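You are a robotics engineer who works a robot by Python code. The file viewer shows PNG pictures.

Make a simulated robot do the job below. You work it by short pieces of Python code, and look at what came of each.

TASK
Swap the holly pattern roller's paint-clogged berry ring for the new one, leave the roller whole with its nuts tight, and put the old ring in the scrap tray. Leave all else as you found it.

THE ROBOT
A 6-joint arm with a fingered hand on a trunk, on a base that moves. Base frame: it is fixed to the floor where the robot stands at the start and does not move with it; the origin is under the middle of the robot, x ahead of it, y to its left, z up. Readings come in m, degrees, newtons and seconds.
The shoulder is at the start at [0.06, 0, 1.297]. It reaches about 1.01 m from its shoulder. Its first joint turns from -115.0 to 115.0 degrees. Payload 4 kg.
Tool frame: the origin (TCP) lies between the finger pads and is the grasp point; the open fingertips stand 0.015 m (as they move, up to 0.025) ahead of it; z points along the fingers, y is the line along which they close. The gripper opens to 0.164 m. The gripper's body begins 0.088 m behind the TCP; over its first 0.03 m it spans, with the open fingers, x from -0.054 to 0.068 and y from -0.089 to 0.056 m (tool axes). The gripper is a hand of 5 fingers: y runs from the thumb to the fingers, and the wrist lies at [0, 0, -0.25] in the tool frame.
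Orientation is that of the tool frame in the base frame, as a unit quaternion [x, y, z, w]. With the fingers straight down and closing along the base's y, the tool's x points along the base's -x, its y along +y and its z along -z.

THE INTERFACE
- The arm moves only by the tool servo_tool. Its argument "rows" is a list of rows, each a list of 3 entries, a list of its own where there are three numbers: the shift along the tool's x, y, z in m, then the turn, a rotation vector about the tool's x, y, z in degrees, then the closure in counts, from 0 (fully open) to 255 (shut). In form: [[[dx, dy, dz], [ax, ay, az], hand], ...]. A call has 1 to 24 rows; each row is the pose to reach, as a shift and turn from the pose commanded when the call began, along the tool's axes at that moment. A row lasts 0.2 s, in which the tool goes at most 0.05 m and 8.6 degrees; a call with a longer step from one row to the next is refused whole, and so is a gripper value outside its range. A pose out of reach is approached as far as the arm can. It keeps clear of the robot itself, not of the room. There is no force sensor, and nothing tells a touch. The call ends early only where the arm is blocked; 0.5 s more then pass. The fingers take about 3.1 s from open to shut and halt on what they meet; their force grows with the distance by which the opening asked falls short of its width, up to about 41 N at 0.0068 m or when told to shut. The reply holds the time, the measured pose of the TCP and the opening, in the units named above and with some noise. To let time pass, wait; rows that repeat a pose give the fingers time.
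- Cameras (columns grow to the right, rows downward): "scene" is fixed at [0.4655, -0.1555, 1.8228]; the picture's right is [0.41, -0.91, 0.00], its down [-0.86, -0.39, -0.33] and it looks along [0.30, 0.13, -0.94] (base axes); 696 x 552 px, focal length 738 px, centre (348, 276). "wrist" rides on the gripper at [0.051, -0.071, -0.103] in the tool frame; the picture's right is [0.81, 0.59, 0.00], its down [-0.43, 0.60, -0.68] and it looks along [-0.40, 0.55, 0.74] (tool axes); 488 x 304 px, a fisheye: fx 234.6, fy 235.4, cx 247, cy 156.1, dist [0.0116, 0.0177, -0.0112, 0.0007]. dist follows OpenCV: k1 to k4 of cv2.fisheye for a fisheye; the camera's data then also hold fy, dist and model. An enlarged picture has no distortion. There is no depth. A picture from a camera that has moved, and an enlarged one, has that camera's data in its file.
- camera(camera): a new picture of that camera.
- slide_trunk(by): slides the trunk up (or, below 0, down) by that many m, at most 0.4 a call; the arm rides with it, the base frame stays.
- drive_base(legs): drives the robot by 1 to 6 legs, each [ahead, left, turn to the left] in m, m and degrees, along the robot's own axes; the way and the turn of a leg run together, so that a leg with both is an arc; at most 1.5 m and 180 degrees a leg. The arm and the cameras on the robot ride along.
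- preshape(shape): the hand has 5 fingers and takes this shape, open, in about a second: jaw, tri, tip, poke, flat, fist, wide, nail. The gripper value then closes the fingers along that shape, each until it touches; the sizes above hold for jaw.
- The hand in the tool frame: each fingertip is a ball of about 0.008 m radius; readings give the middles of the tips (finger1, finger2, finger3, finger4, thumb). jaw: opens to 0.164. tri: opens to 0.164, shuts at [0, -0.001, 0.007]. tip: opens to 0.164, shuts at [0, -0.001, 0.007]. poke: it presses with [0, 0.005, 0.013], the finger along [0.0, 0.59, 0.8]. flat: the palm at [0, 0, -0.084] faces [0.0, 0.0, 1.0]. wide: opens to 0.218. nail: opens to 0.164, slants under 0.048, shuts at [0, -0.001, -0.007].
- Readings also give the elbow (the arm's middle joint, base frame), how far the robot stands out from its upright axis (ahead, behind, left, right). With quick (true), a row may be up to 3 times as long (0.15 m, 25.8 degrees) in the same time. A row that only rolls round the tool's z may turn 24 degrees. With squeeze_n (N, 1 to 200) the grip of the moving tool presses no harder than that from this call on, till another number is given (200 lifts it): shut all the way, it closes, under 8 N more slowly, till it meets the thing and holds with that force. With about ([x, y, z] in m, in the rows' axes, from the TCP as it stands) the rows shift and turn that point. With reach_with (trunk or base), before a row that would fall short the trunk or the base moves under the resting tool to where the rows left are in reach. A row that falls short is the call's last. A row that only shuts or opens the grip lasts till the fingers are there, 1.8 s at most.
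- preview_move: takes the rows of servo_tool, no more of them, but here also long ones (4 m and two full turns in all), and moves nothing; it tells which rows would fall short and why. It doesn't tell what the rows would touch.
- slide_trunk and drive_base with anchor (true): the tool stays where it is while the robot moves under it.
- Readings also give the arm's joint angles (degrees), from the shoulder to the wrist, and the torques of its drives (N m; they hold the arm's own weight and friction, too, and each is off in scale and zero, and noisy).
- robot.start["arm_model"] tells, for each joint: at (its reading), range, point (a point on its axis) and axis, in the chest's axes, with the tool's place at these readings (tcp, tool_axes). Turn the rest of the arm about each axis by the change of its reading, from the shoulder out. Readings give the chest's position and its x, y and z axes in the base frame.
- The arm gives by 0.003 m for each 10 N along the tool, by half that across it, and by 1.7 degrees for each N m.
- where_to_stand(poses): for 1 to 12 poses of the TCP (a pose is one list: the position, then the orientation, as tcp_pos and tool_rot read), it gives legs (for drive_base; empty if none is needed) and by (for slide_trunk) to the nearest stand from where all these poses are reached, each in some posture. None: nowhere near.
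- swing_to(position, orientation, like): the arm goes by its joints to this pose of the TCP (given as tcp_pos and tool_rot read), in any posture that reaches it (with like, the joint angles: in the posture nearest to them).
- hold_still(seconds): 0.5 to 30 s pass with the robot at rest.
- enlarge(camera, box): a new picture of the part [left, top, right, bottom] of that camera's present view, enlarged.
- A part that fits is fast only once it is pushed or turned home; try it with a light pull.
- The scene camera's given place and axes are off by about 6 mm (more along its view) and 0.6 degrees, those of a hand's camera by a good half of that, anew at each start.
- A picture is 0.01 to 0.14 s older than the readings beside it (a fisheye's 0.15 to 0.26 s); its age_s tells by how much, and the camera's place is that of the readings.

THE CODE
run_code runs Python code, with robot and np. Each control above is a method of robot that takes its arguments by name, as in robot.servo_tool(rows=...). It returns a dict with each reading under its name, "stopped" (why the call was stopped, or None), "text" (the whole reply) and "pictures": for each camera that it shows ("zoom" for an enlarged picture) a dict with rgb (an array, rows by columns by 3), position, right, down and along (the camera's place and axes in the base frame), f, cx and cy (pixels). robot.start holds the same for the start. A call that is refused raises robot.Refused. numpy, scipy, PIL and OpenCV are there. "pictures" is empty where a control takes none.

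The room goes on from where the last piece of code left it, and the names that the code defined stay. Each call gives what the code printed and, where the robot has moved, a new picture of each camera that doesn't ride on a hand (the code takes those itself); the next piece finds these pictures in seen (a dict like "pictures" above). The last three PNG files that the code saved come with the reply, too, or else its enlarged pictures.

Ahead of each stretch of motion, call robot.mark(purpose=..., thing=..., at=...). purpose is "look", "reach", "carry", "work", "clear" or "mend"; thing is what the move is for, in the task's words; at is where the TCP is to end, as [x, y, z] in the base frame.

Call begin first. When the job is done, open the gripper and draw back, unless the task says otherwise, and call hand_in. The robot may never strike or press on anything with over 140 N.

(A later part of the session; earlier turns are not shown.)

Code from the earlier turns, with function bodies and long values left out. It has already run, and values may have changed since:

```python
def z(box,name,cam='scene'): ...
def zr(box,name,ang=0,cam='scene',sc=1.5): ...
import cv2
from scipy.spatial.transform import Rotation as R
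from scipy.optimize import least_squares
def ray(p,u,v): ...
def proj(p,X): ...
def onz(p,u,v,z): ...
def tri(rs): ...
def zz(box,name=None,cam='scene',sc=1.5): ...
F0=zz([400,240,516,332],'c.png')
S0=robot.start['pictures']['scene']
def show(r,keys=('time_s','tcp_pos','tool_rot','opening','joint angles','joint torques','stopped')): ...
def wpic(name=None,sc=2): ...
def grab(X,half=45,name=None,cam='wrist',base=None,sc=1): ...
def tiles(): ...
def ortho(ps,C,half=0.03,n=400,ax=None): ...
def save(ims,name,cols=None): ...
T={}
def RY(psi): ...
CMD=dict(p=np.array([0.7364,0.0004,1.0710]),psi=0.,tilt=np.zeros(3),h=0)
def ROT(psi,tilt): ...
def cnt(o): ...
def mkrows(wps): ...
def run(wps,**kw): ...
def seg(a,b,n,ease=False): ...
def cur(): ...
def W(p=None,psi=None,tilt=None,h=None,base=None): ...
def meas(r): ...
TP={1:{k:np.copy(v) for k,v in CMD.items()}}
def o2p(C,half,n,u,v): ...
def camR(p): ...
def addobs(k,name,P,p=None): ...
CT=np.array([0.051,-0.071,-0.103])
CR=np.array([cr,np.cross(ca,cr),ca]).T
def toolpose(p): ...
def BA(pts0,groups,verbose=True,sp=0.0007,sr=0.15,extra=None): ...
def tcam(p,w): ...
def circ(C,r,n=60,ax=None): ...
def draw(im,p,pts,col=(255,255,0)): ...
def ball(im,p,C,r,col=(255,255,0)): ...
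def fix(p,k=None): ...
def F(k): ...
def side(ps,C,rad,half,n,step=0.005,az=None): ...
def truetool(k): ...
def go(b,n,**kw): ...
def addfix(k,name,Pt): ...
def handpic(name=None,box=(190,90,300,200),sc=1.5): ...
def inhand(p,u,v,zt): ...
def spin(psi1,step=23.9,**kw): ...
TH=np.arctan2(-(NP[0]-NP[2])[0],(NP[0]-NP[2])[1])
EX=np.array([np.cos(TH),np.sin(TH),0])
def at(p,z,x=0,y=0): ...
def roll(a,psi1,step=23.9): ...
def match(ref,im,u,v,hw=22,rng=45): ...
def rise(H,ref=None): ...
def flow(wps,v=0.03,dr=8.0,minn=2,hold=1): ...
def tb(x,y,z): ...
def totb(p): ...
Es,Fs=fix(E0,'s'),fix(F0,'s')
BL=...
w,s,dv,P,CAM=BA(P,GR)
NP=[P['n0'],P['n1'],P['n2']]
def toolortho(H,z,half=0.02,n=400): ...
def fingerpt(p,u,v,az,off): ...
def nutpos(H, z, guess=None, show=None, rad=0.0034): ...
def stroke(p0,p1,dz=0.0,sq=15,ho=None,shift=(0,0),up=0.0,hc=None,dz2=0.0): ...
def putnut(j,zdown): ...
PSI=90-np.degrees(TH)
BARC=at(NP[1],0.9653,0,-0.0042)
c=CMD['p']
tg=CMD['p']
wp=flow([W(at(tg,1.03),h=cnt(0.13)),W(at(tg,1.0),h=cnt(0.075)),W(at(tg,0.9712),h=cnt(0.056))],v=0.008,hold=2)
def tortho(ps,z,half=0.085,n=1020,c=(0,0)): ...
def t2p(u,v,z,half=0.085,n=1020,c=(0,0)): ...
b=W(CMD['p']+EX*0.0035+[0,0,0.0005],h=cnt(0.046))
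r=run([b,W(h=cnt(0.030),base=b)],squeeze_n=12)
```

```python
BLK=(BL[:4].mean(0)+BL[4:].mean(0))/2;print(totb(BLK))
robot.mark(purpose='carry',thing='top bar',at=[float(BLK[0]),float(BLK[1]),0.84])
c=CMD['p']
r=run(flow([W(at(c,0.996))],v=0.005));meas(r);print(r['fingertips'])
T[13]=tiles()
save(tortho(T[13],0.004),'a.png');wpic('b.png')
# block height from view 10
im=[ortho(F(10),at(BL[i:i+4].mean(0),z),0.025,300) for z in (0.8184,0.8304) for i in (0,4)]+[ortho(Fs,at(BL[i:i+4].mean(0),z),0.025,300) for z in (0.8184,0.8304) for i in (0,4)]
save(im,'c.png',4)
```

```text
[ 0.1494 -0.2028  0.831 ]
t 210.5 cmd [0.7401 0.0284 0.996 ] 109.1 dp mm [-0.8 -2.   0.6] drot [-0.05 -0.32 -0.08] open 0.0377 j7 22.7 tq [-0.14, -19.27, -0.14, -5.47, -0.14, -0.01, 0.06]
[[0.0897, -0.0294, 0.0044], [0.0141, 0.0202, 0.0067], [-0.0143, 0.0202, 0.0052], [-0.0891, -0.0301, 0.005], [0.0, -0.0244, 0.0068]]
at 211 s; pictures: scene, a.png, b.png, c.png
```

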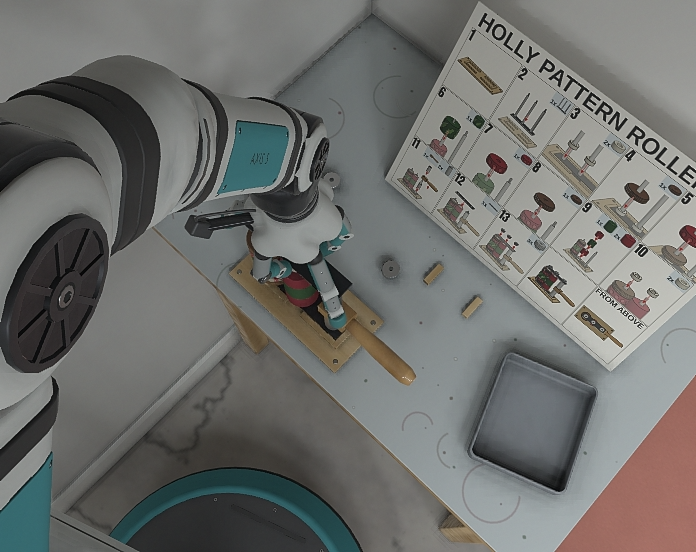

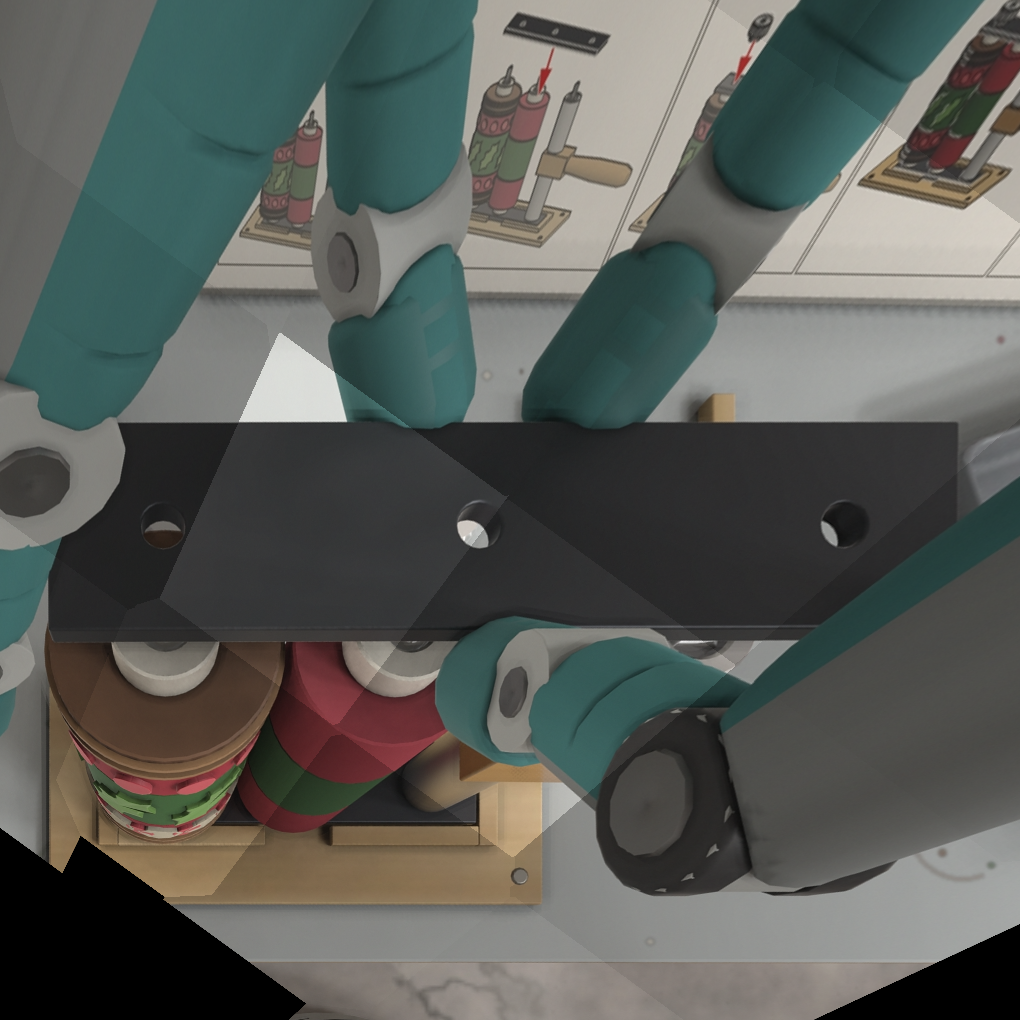

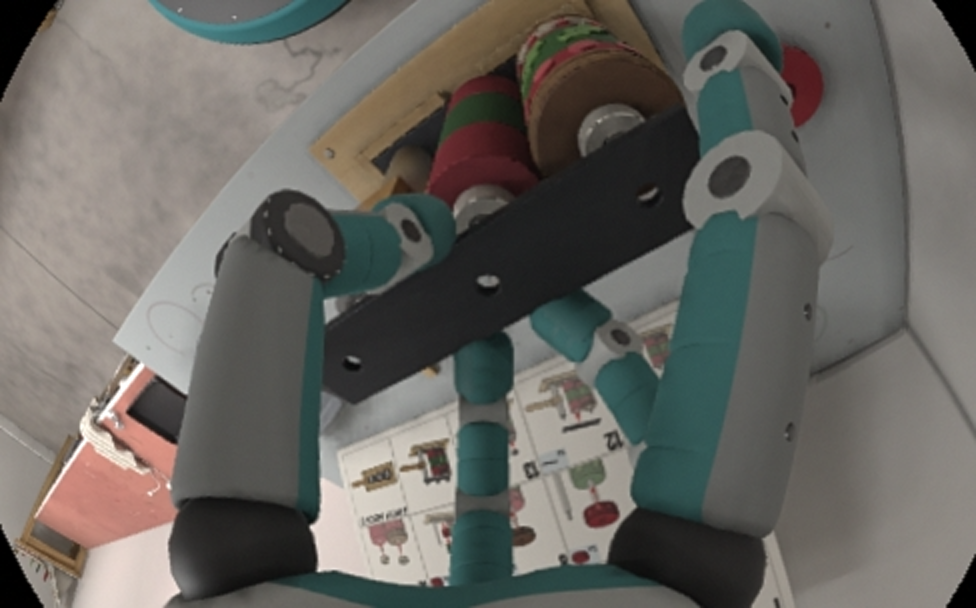

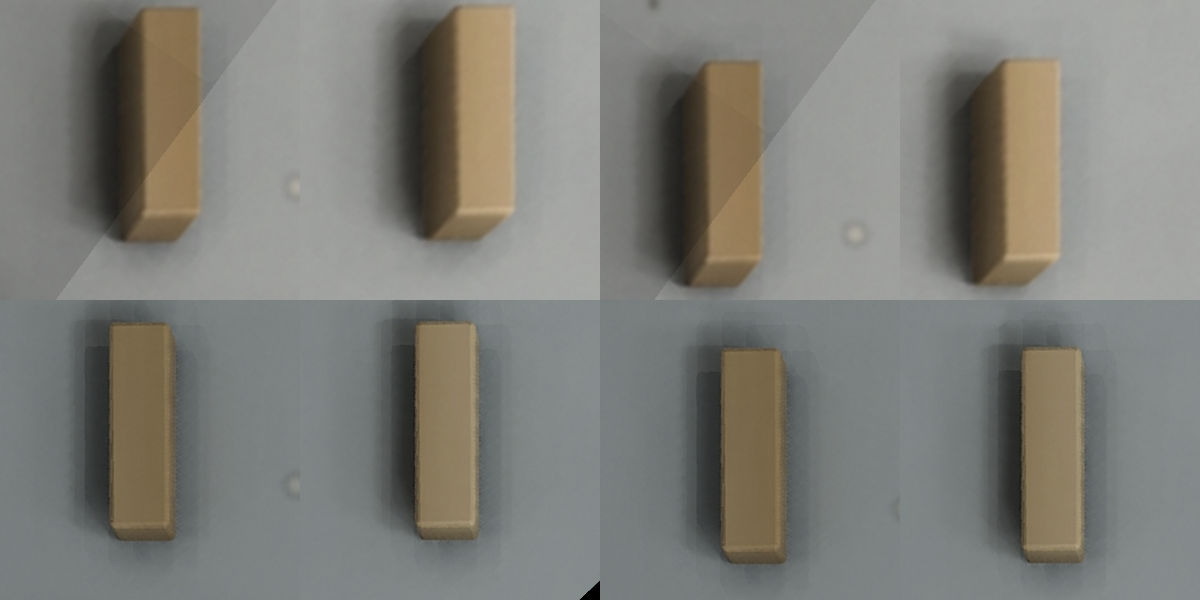

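```python
Fs=fix(F0,'s');Ss=fix(S0,'s')
BL=np.array([onz(Fs,*q,0.8274) for q in [(353,212),(396,250),(255,392),(213,356),(701,510),(745,547),(603,695),(558,657)]])
BLK=(BL[:4].mean(0)+BL[4:].mean(0))/2;print(totb(BLK))
SM=[fix(zz(b,cam='scene'),'s') for b in ([350,220,560,386],[430,320,640,520],[230,130,440,296])]
C=tb(0.08,-0.15,0.83)
im=ortho(SM+[fix(seen['scene'],'s')],C,0.35,1050)
def tpx(x,y): return (int(525-(y+0.15)*1500),int(525-(x-0.08)*1500))
for y in np.arange(-0.45,0.2,0.05): cv2.line(im,tpx(0.25,y),tpx(-0.08,y),(0,255,255),1);cv2.putText(im,'%.2f'%y,tpx(-0.1,y),0,0.4,(0,255,255))
for x in np.arange(-0.05,0.26,0.05): cv2.line(im,tpx(x,0.2),tpx(x,-0.5),(0,255,255),1);cv2.putText(im,'%.2f'%x,tpx(x,0.19),0,0.4,(0,255,255))
save(im,'a.png')
print([totb(onz(Ss,*q,0.85)) for q in [(508,352),(598,388),(562,495),(467,456)]])
```

```text
[ 0.1503 -0.2023  0.8274]
[array([ 0.1271, -0.3161,  0.85  ]), array([ 0.1712, -0.4335,  0.85  ]), array([ 0.0309, -0.4831,  0.85  ]), array([-0.015 , -0.3648,  0.85  ])]
at 211 s; pictures: a.png
```

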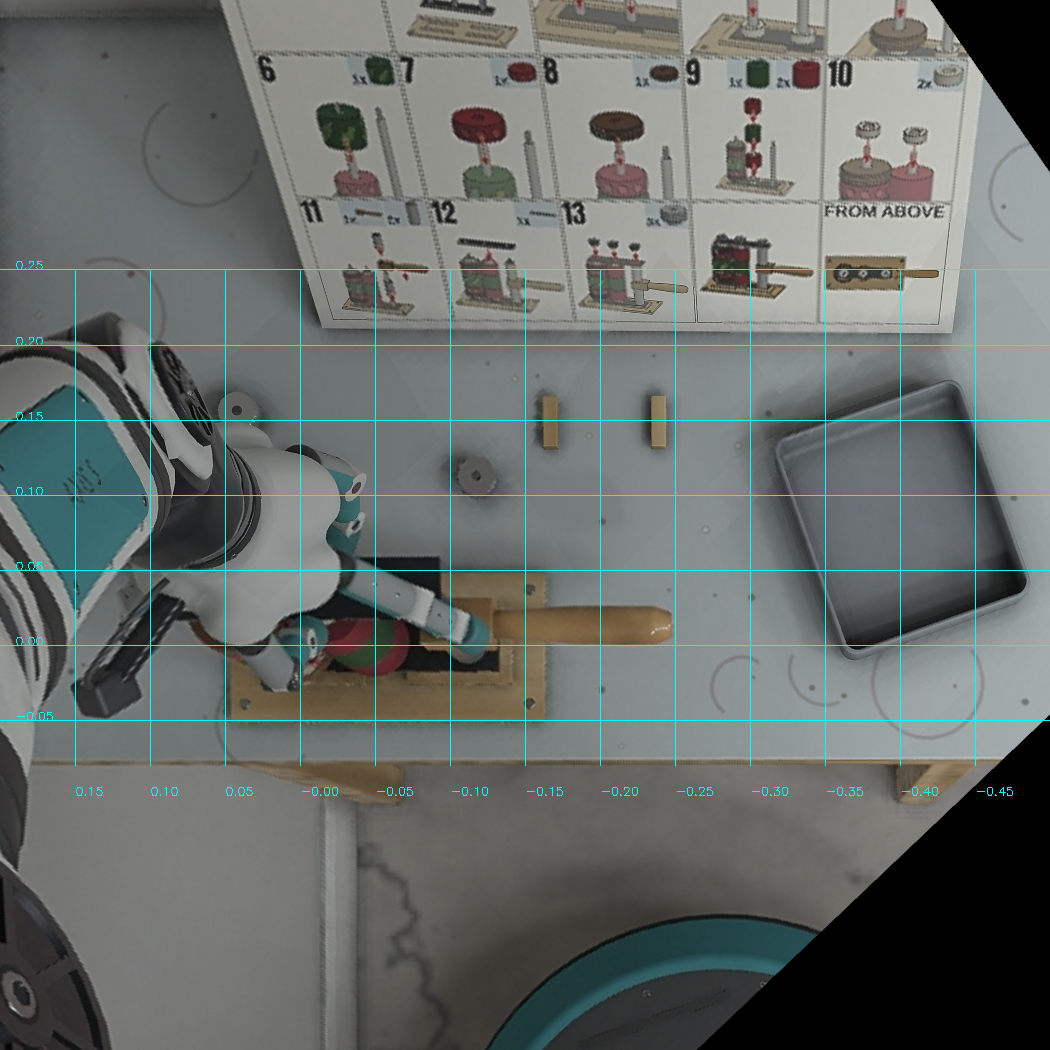

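```python
BP=tb(0.156,-0.202,0.8354)+np.array([0.0017,0.0016,0])
c=CMD['p']
wp=flow([W(at(c,1.005,0.02,0)),W(at(c,1.0,0.075,-0.04),psi=PSI+3),W(at(BP,0.93),psi=PSI+12),W(at(BP,0.858),psi=PSI+12)],v=0.028)
r=run(wp);meas(r);print(r['fingertips'])
T[14]=tiles()
save(tortho(T[14],0.004),'a.png');wpic('b.png')
save(ortho(F(14),at(BLK,0.8274),0.12,960),'c.png')
```

```text
t 214.2 cmd [ 0.8367 -0.1589  0.858 ] 121.1 dp mm [-1.4 -1.5  0.3] drot [-0.04 -0.16 -0.06] open 0.037 j7 15.3 tq [-0.56, -25.93, 0.01, -6.18, -0.23, 0.08, 0.11]
[[0.0892, -0.0293, 0.0053], [0.0151, 0.019, 0.0064], [-0.0145, 0.0193, 0.006], [-0.0891, -0.0301, 0.005], [0.0001, -0.0263, 0.0053]]
at 214 s; pictures: scene, a.png, b.png, c.png
```

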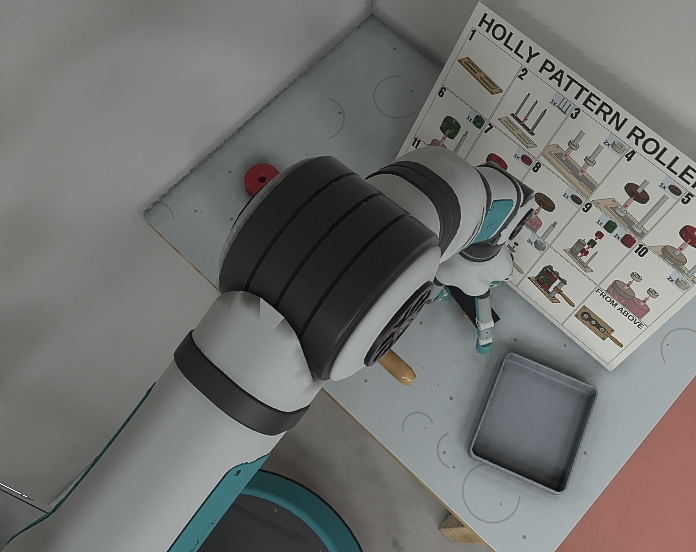

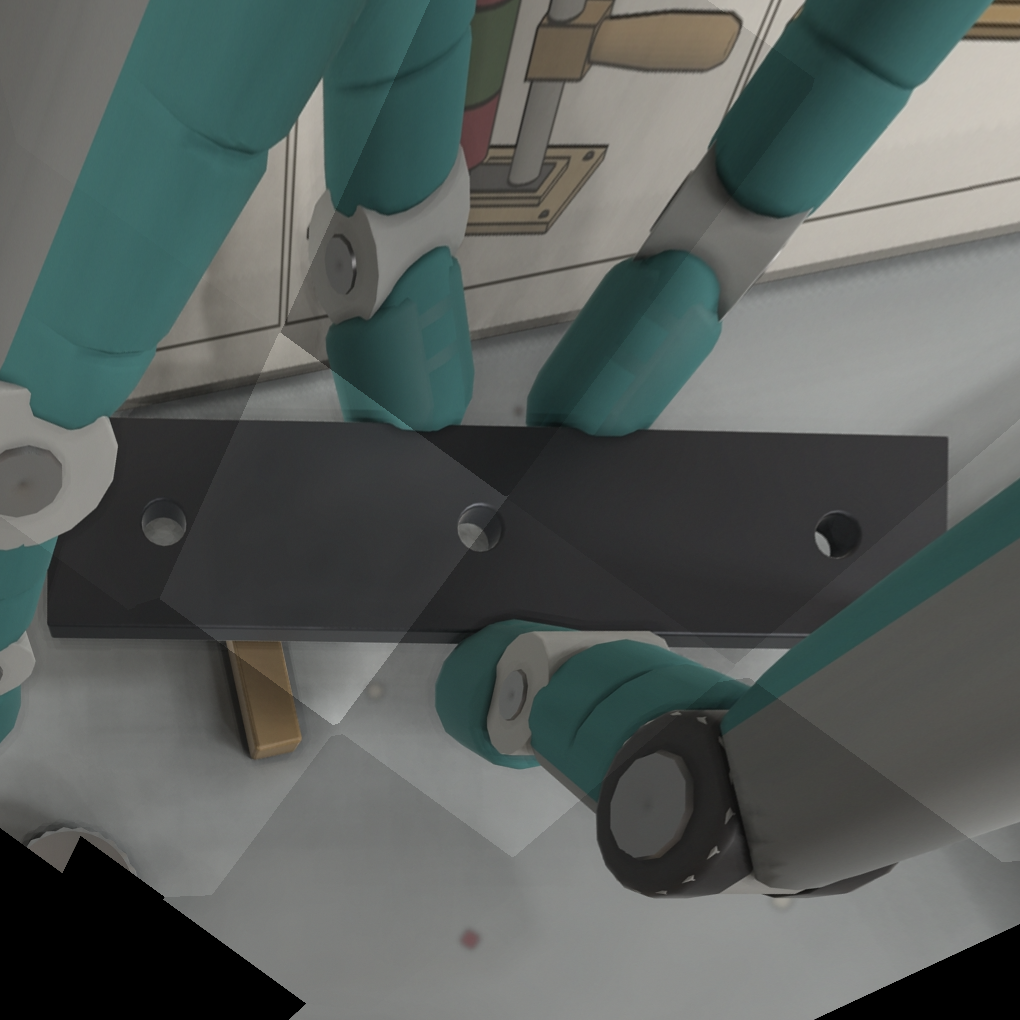

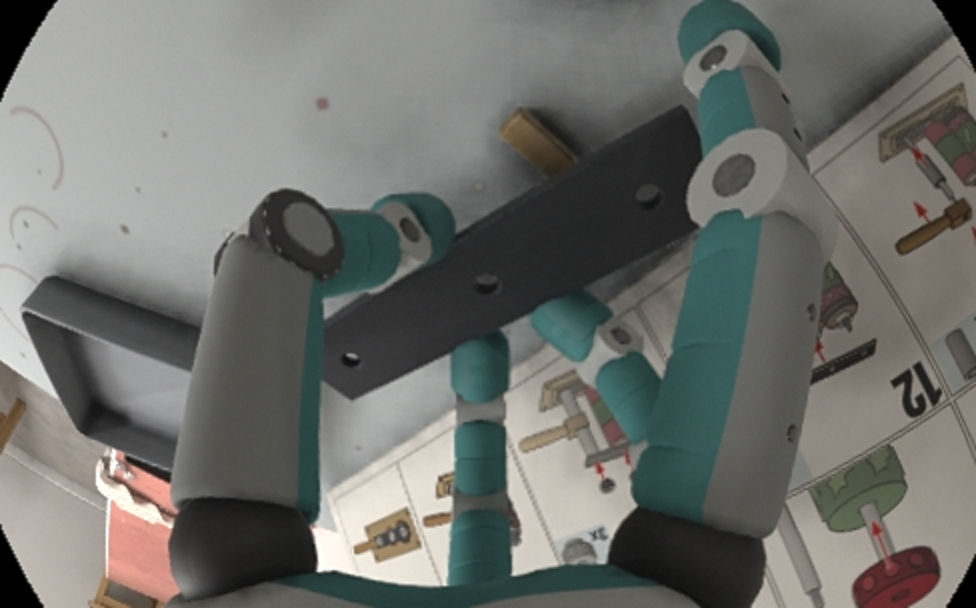

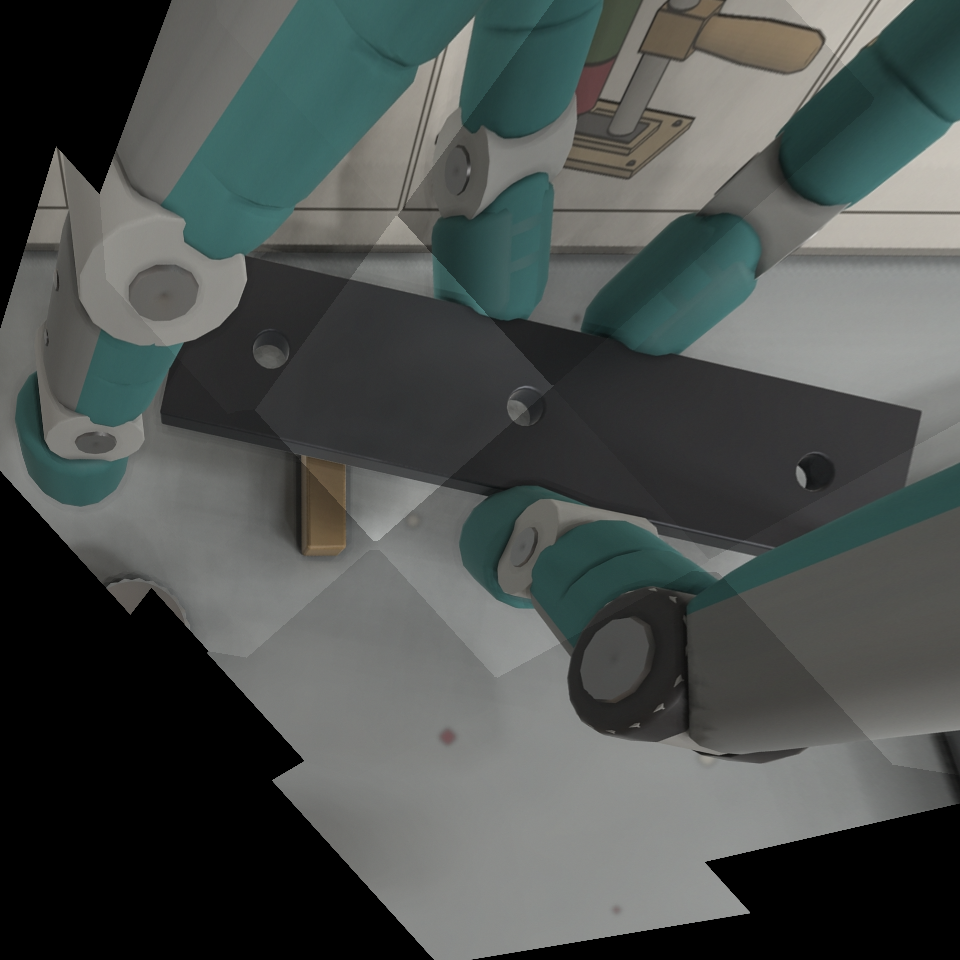

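```python
b=W(at(CMD['p'],0.8355))
r=run(flow([b],v=0.006));meas(r);print(r['fingertips'])
T[15]=tiles()
robot.mark(purpose='clear',thing='top bar',at=[float(x) for x in CMD['p']])
r=run([W(h=cnt(0.054))]);meas(r);print(r['fingertips'])
T[16]=tiles();BAR_PUT=dict(p=CMD['p'].copy(),psi=CMD['psi'])
save([tortho(T[k],0.004,n=680) for k in (15,16)],'a.png');wpic('b.png');
```

```text
t 215.7 cmd [ 0.8367 -0.1589  0.8355] 121.1 dp mm [-0.5 -2.3  0.9] drot [-0.04 -0.16 -0.06] open 0.0371 j7 15.3 tq [0.12, -26.53, -0.16, -5.57, -0.13, 0.0, 0.02]
[[0.0892, -0.0293, 0.0053], [0.0151, 0.019, 0.0064], [-0.0133, 0.0189, 0.0044], [-0.0891, -0.0301, 0.005], [0.0001, -0.0263, 0.0053]]
t 217.4 cmd [ 0.8367 -0.1589  0.8355] 121.1 dp mm [-0.5 -2.3  1.1] drot [-0.04 -0.16 -0.06] open 0.0543 j7 15.3 tq [-0.19, -25.97, -0.22, -5.72, -0.13, -0.01, 0.04]
[[0.1098, -0.0357, -0.0081], [0.0211, 0.0282, 0.0066], [-0.0187, 0.0282, 0.0075], [-0.1112, -0.036, -0.0091], [0.0001, -0.0353, 0.0073]]
at 217 s; pictures: scene, a.png, b.png
```

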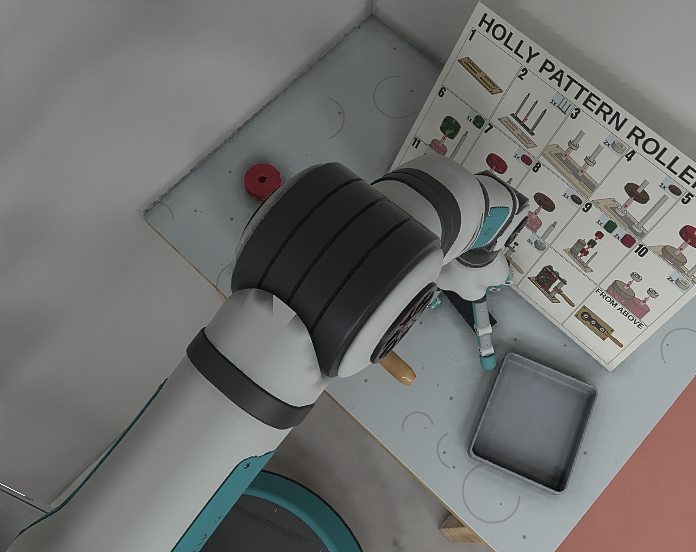

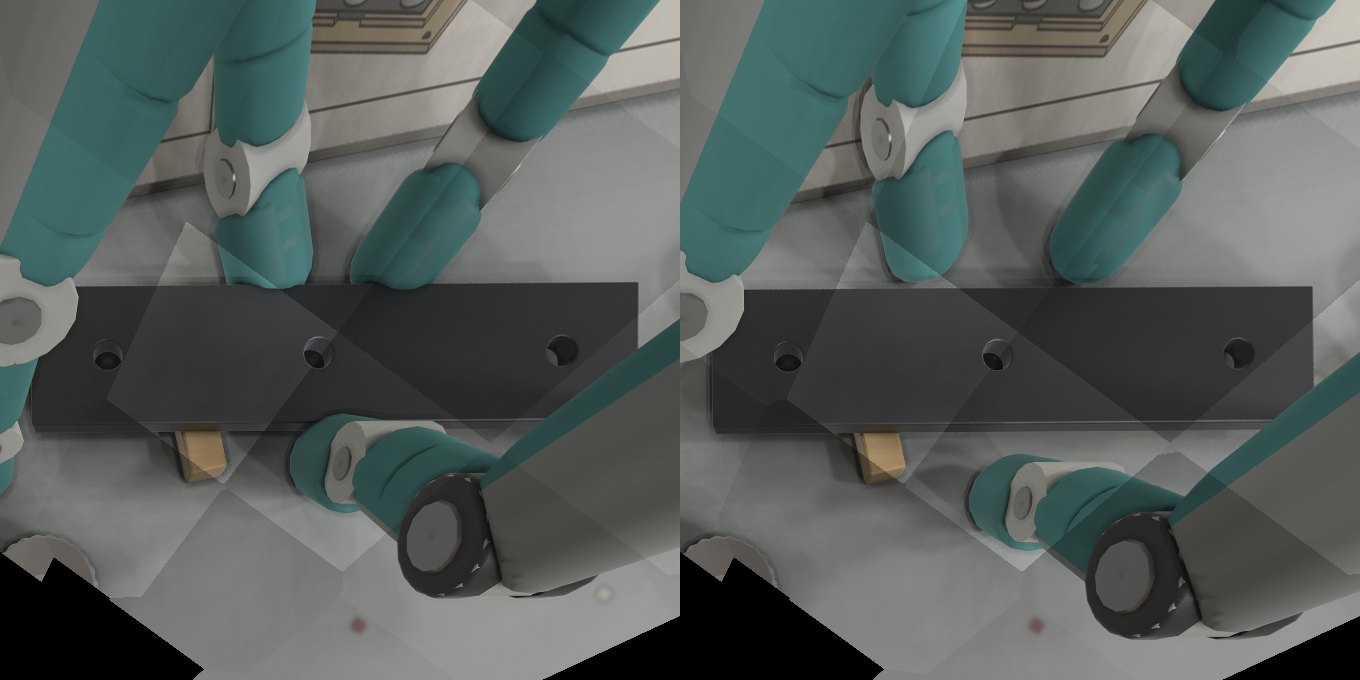

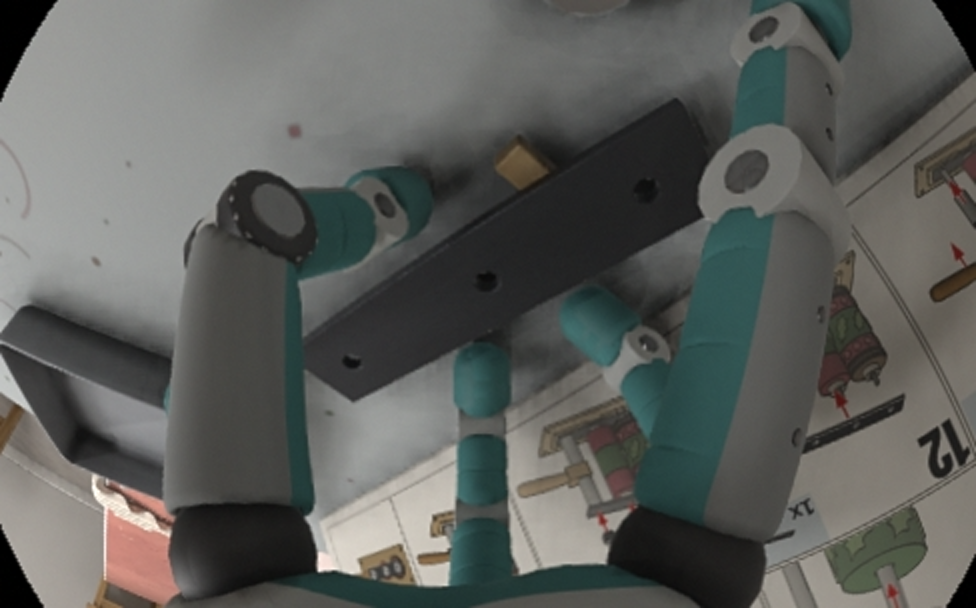

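```python
PS=PSI+7.5
tg=at(NP[0],1.005)+np.array([0.0016,0.0016,0])+EX*0.0005;c=CMD['p']
robot.mark(purpose='reach',thing='holly ring with the parts above it',at=[float(tg[0]),float(tg[1]),0.911])
wp=flow([W(at(c,0.87)),W(at(c,0.96,-0.02,0.04),h=cnt(0.06)),W(at(c,1.02,-0.07,0.12),psi=PS,h=cnt(0.072)),W(tg,psi=PS,h=cnt(0.072))],v=0.035)
r=run(wp);meas(r);print(r['fingertips'])
T[17]=tiles();wpic('a.png')
c=at(NP[0],0.92)
save([side(F(k),c,0.0262,0.05,700,0.002) for k in (13,17)],'b.png')
save([ortho(F(17),at(NP[0],z),0.035,560) for z in (0.952,0.9625)],'c.png')
```

```text
t 221.1 cmd [0.7559 0.0829 1.005 ] 116.6 dp mm [1.9 0.2 1.4] drot [0.1  0.06 0.28] open 0.0711 j7 36.3 tq [0.25, -20.52, -0.16, -5.67, -0.14, -0.07, 0.0]
[[0.1112, -0.0363, -0.0087], [0.0252, 0.0351, 0.0061], [-0.0261, 0.0351, 0.0072], [-0.1133, -0.0362, -0.0104], [0.0, -0.0432, 0.0062]]
at 221 s; pictures: scene, a.png, b.png, c.png
```

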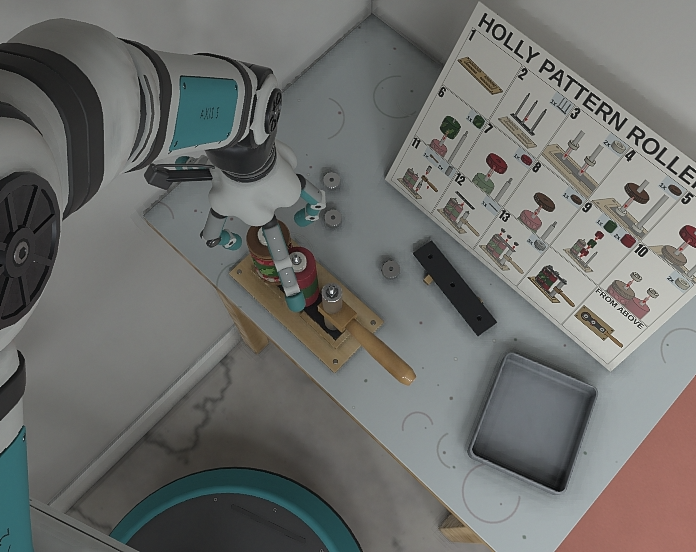

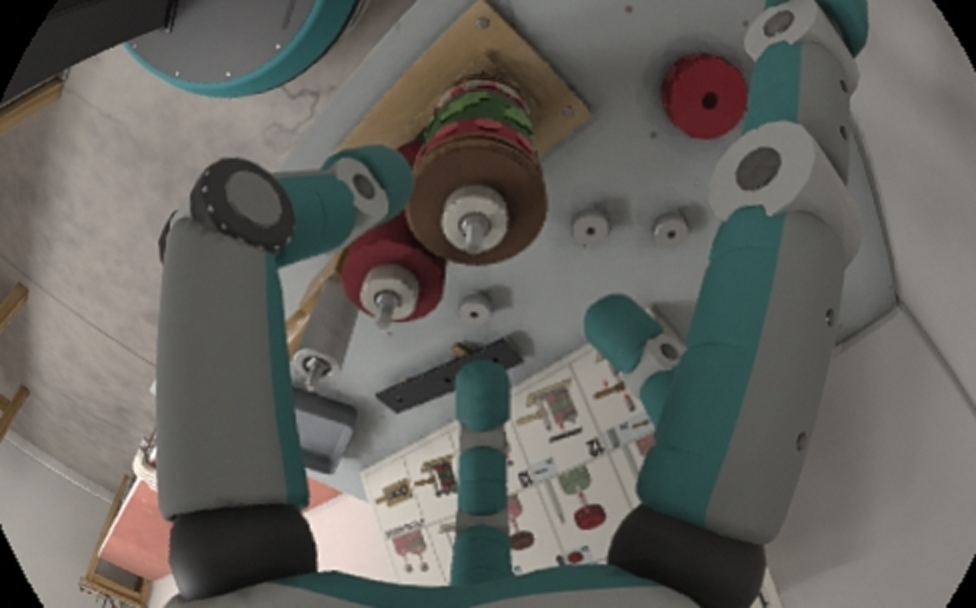

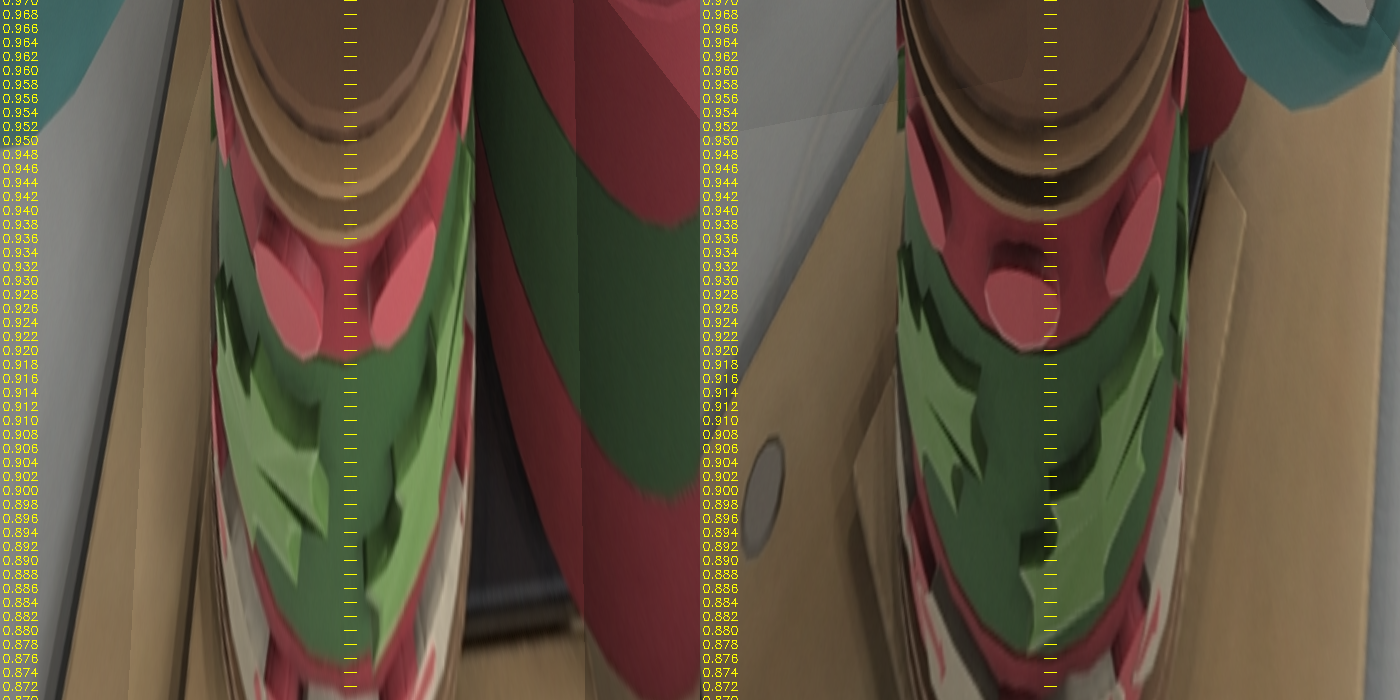

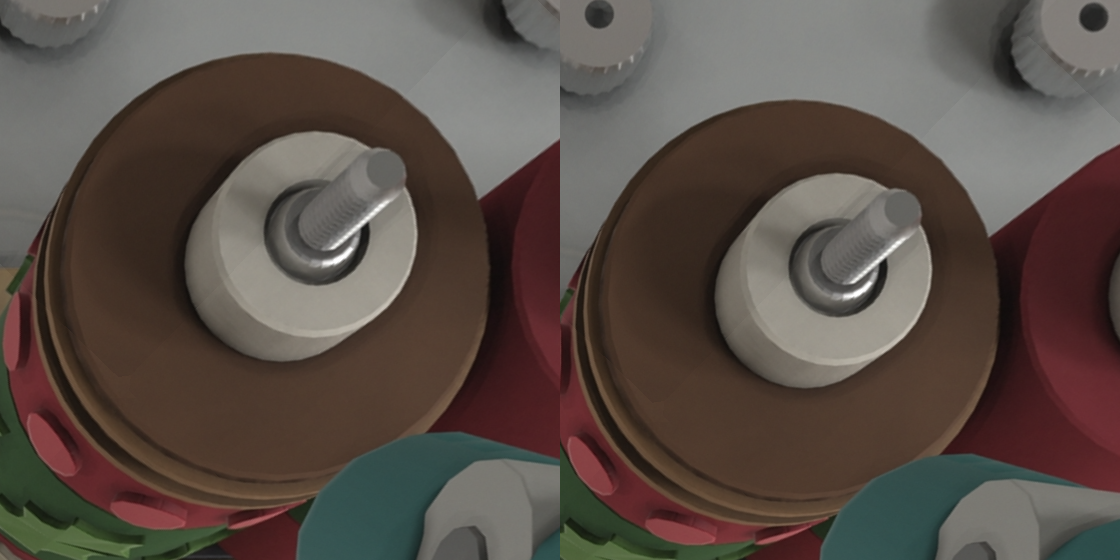

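```python
t,Rt=toolpose(T[17][0])
Xs=o2p(at(NP[0],0.9625),.035,560,278,269);Xd=o2p(at(NP[0],0.952),.035,560,275,266)
print('tool-cmd',(t-CMD['p'])*1000,'spacer-tool',(Xs-t)*1000,'disc-tool',(Xd-t)*1000)
def lm(ps,names=('sFL','sBL','sFR','sBR','p2','p3','p4')):
    return [ortho(ps,P[g],0.008,200) for g in names]
T[17]+=[grab(P[g],40) for g in ('sFL','sBL','p3')]
save(lm(F(17),('sFL','sBL','p2','p3')),'a.png')
```

```text
tool-cmd [ 2.1431 -1.1338  1.9775] spacer-tool [ -2.8345  -0.5168 -44.4775] disc-tool [ -2.3573  -0.2855 -54.9775]
at 221 s; pictures: a.png
```

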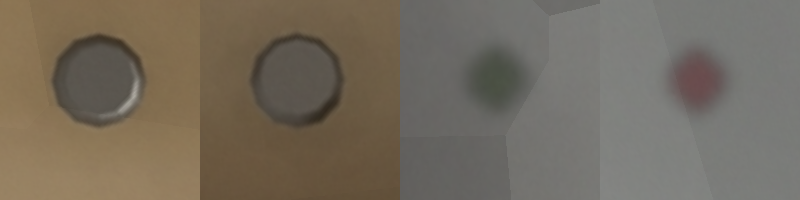

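```python
r=run(flow([W(at(CMD['p'],0.909))],v=0.018));meas(r);print(r['fingertips'])
T[18]=tiles();wpic('a.png')
T[18]+=[zz([200,200,300,300],cam='wrist',sc=1)]
t,Rt=toolpose(T[18][0]);print('tool-cmd',(t-CMD['p'])*1000,'post-tool',(NP[0]-t)*1000)
save([ortho(F(18),at(NP[0],z),0.035,560) for z in (0.952,0.9625)],'c.png')
save(lm(F(18),('sFL','sBL','p2','p3','p4')),'b.png')
```

```text
t 222.9 cmd [0.7559 0.0829 0.909 ] 116.6 dp mm [-0.1  0.4 -0.6] drot [0.1  0.06 0.28] open 0.0711 j7 36.2 tq [-0.46, -22.01, -0.22, -4.53, -0.13, -0.05, 0.06]
[[0.1112, -0.0363, -0.0087], [0.0252, 0.0351, 0.0061], [-0.0261, 0.0351, 0.0072], [-0.1133, -0.0362, -0.0104], [0.0, -0.0432, 0.0062]]
tool-cmd [ 0.8987 -1.638  -0.5254] post-tool [-2.9711  0.2019 75.6933]
at 223 s; pictures: scene, a.png, c.png, b.png
```

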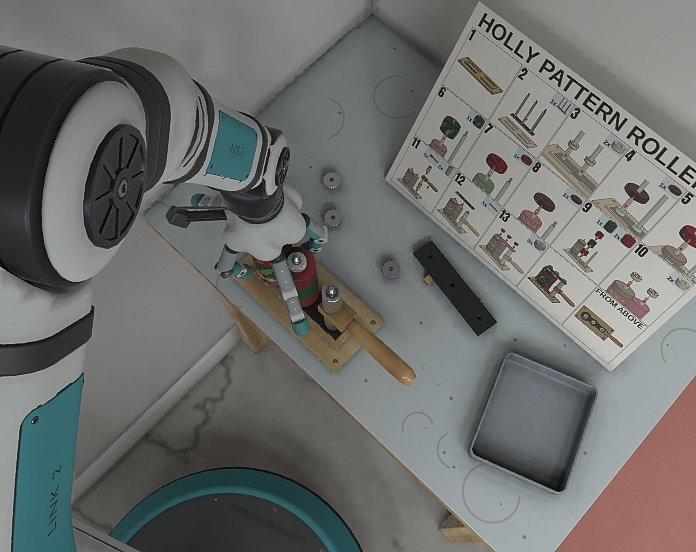

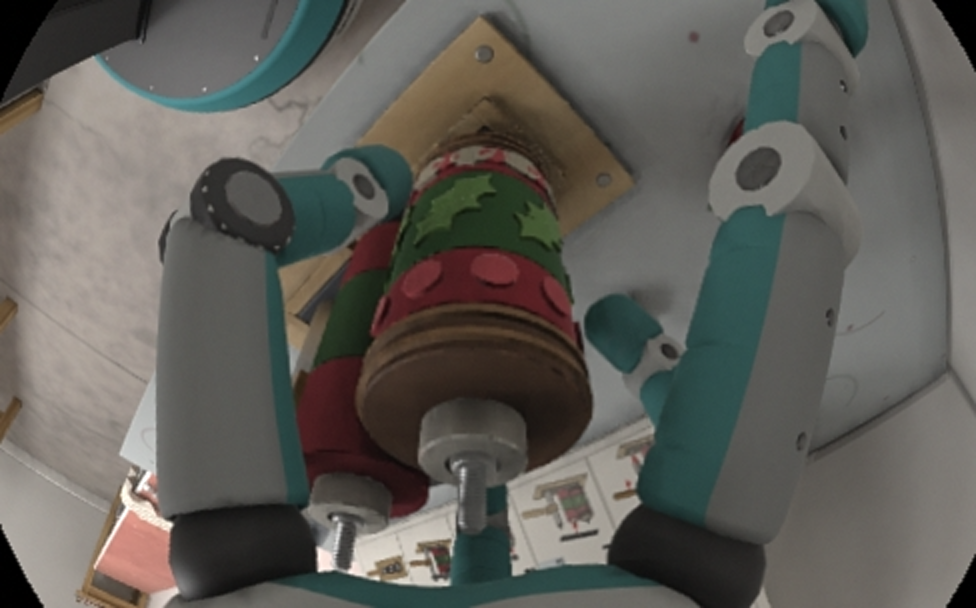

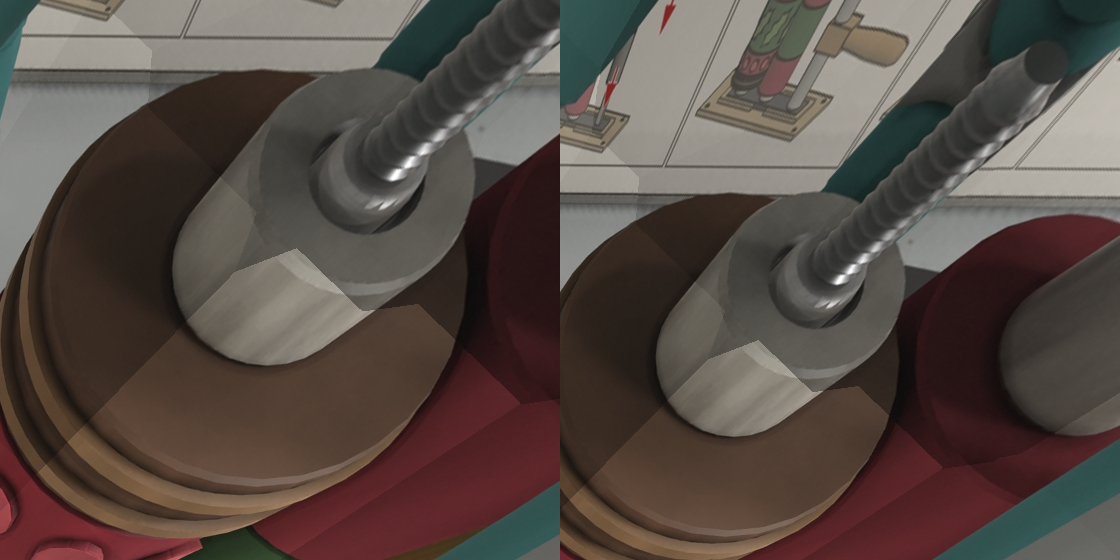

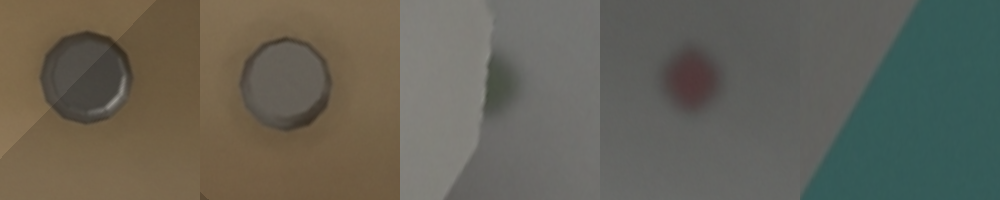

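```python
REF={}
for g,k,uv in (('sFL',17,(99,80.5)),('sBL',17,(97,80)),('p2',17,(97,79)),('p3',17,(97,80))): REF[g]=ortho(F(k),o2p(P[g],.008,200,*uv),0.0048,60)
for g,k in (('sFR',2),('sBR',5),('p1',9),('p4',9),('p5',9),('p6',9),('p7',9)): REF[g]=ortho(F(k),P[g],0.0048,60)
def gray(i): return cv2.GaussianBlur(cv2.cvtColor(i,cv2.COLOR_RGB2GRAY).astype(np.float32),(0,0),1)
def locate(ps=None,verbose=True):
    base=wpic();q=fix(base);obs=[]
    for g in REF:
        uv=proj(q,P[g])[0]
        if not(25<uv[0]<463 and 6<uv[1]<298): continue
        p=fix(grab(P[g],30,base=q));im=ortho(p,P[g],0.0096,120)
        m=cv2.matchTemplate(gray(im),gray(REF[g]),cv2.TM_CCOEFF_NORMED);j,i=np.unravel_index(m.argmax(),m.shape)
        col=lambda a:a.reshape(-1,3).mean(0)/a.mean()
        if m.max()<(0.75 if g[0]=='s' else 0.88) or i in(0,60) or j in(0,60) or abs(col(im[j:j+60,i:i+60])-col(REF[g])).max()>0.08: continue
        X=o2p(P[g],.0096,120,i+30,j+30);d=X-q['position'];obs.append((g,d/np.linalg.norm(d)))
    t,Rt=toolpose(base)
    def res(x):
        dR=R.from_rotvec(x[3:]);o=t+x[:3]+dR.apply(q['position']-t);e=[]
        for g,d in obs:
            v=P[g]-o;e+=list(np.cross(v,dR.apply(d))/0.00025)
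        return np.array(e+list(x[:3]/0.0012)+list(x[3:]/np.radians(0.15)))
    so=least_squares(res,np.zeros(6),x_scale=0.001,loss='soft_l1');x=so.x;dR=R.from_rotvec(x[3:])
    L=dict(t=t+x[:3],R=dR.as_matrix()@Rt,n=len(obs))
    if verbose: print('locate',[g for g,_ in obs],'cost %.1f'%so.cost,'corr',x[:3]*1000,np.degrees(x[3:]),'true-cmd',(L['t']-CMD['p'])*1000)
    return L
def wcam(p,L):
    q=dict(p);Rc=L['R']@R.from_rotvec(w[3:]).as_matrix()@CR
    q.update(position=L['t']+L['R']@(CT+w[:3]),right=Rc[:,0],down=Rc[:,1],along=Rc[:,2]);return q
L=locate();print('post in tool',L['R'].T@(at(NP[0],0.903)-L['t'])*1000)
def stackpic(name=None): return zz([165,60,315,290],name,cam='wrist',sc=2)
K0=stackpic()
b=W(CMD['p']-EX*0.0007,h=cnt(0.060))
r=run([b,W(h=cnt(0.045),base=b)],squeeze_n=14);meas(r);print(r['fingertips'])
L=locate();print('post in tool',L['R'].T@(at(NP[0],0.903)-L['t'])*1000)
K1=stackpic();STACK_ON=dict(p=CMD['p'].copy(),L=L)
save([K0['rgb'],K1['rgb']],'a.png')
```

```text
locate ['sFL', 'sBL', 'p3'] cost 1.9 corr [-1.9674 -0.2982  0.8478] [-0.0259  0.015   0.0598] true-cmd [-1.0687 -1.9363  0.3225]
post in tool [-0.0035 -1.1278  6.3213]
t 224.4 cmd [0.7553 0.0831 0.909 ] 116.6 dp mm [ 0.5  0.2 -0.6] drot [0.1  0.06 0.28] open 0.0544 j7 36.2 tq [-0.35, -22.22, -0.19, -4.97, -0.18, -0.08, 0.06]
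[[0.0991, -0.0327, 0.0006], [0.0201, 0.0266, 0.0048], [-0.0191, 0.0271, 0.0062], [-0.1002, -0.0332, -0.0009], [0.0007, -0.0323, 0.0044]]
locate ['sFL', 'sBL', 'p3'] cost 1.7 corr [-2.2872  0.2311 -0.4503] [-0.0306  0.0279  0.0441] true-cmd [-0.8106 -1.6223 -0.8798]
post in tool [-0.3076 -0.5211  5.1198]
at 224 s; pictures: scene, a.png
```

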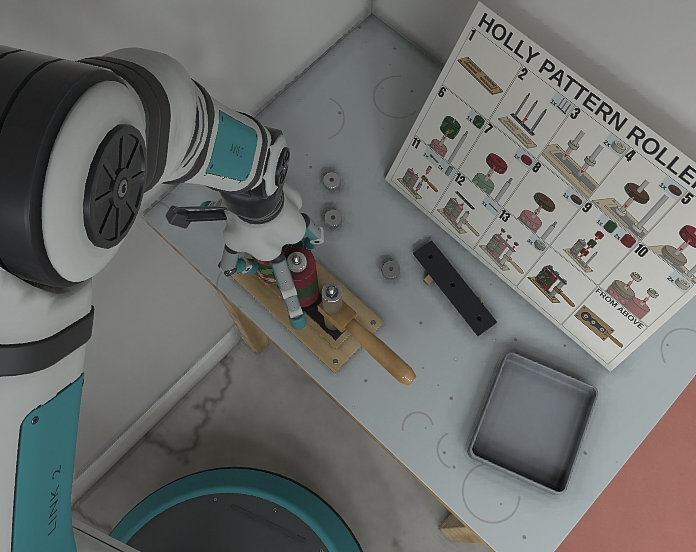

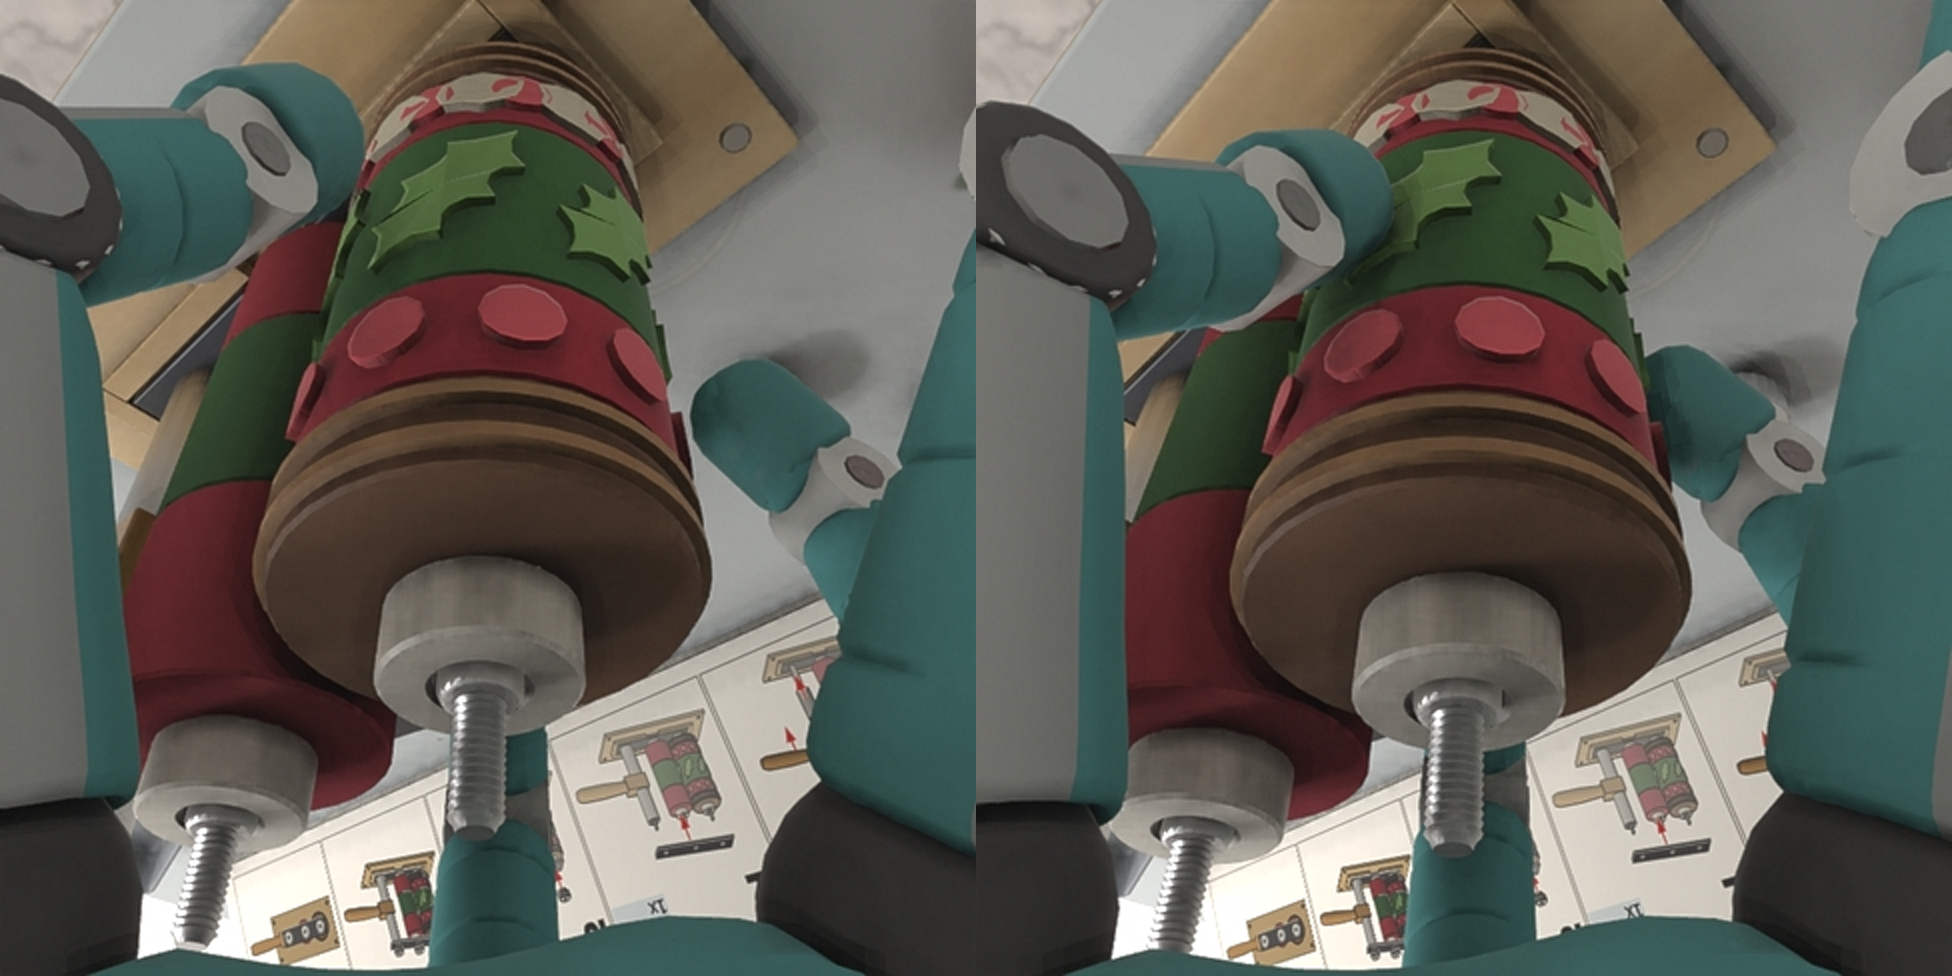

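```python
SS=tb(0.15,-0.06,0.853)
robot.mark(purpose='carry',thing='holly ring with the parts above it',at=[float(x) for x in SS])
r=run(flow([W(at(CMD['p'],0.95))],v=0.007));meas(r);print(r['fingertips'])
L=locate();print('post in tool',L['R'].T@(at(NP[0],0.945)-L['t'])*1000)
K2=stackpic('a.png');wpic('b.png');
```

```text
t 226.5 cmd [0.7553 0.0831 0.95  ] 116.6 dp mm [ 0.2 -1.2  1.5] drot [0.1  0.06 0.28] open 0.0511 j7 36.3 tq [-0.59, -21.86, -0.36, -5.7, -0.15, -0.08, 0.08]
[[0.0946, -0.0316, 0.0036], [0.0188, 0.0244, 0.0051], [-0.017, 0.0239, 0.0047], [-0.089, -0.0286, 0.0051], [-0.0001, -0.0292, 0.0047]]
locate ['sFL', 'sBL', 'p2', 'p3'] cost 1.9 corr [-1.3254 -0.4119 -0.366 ] [-0.043   0.0183  0.0605] true-cmd [-0.841  -2.1098  0.8296]
post in tool [ 0.1345 -0.7159  5.8289]
at 227 s; pictures: scene, a.png, b.png
```

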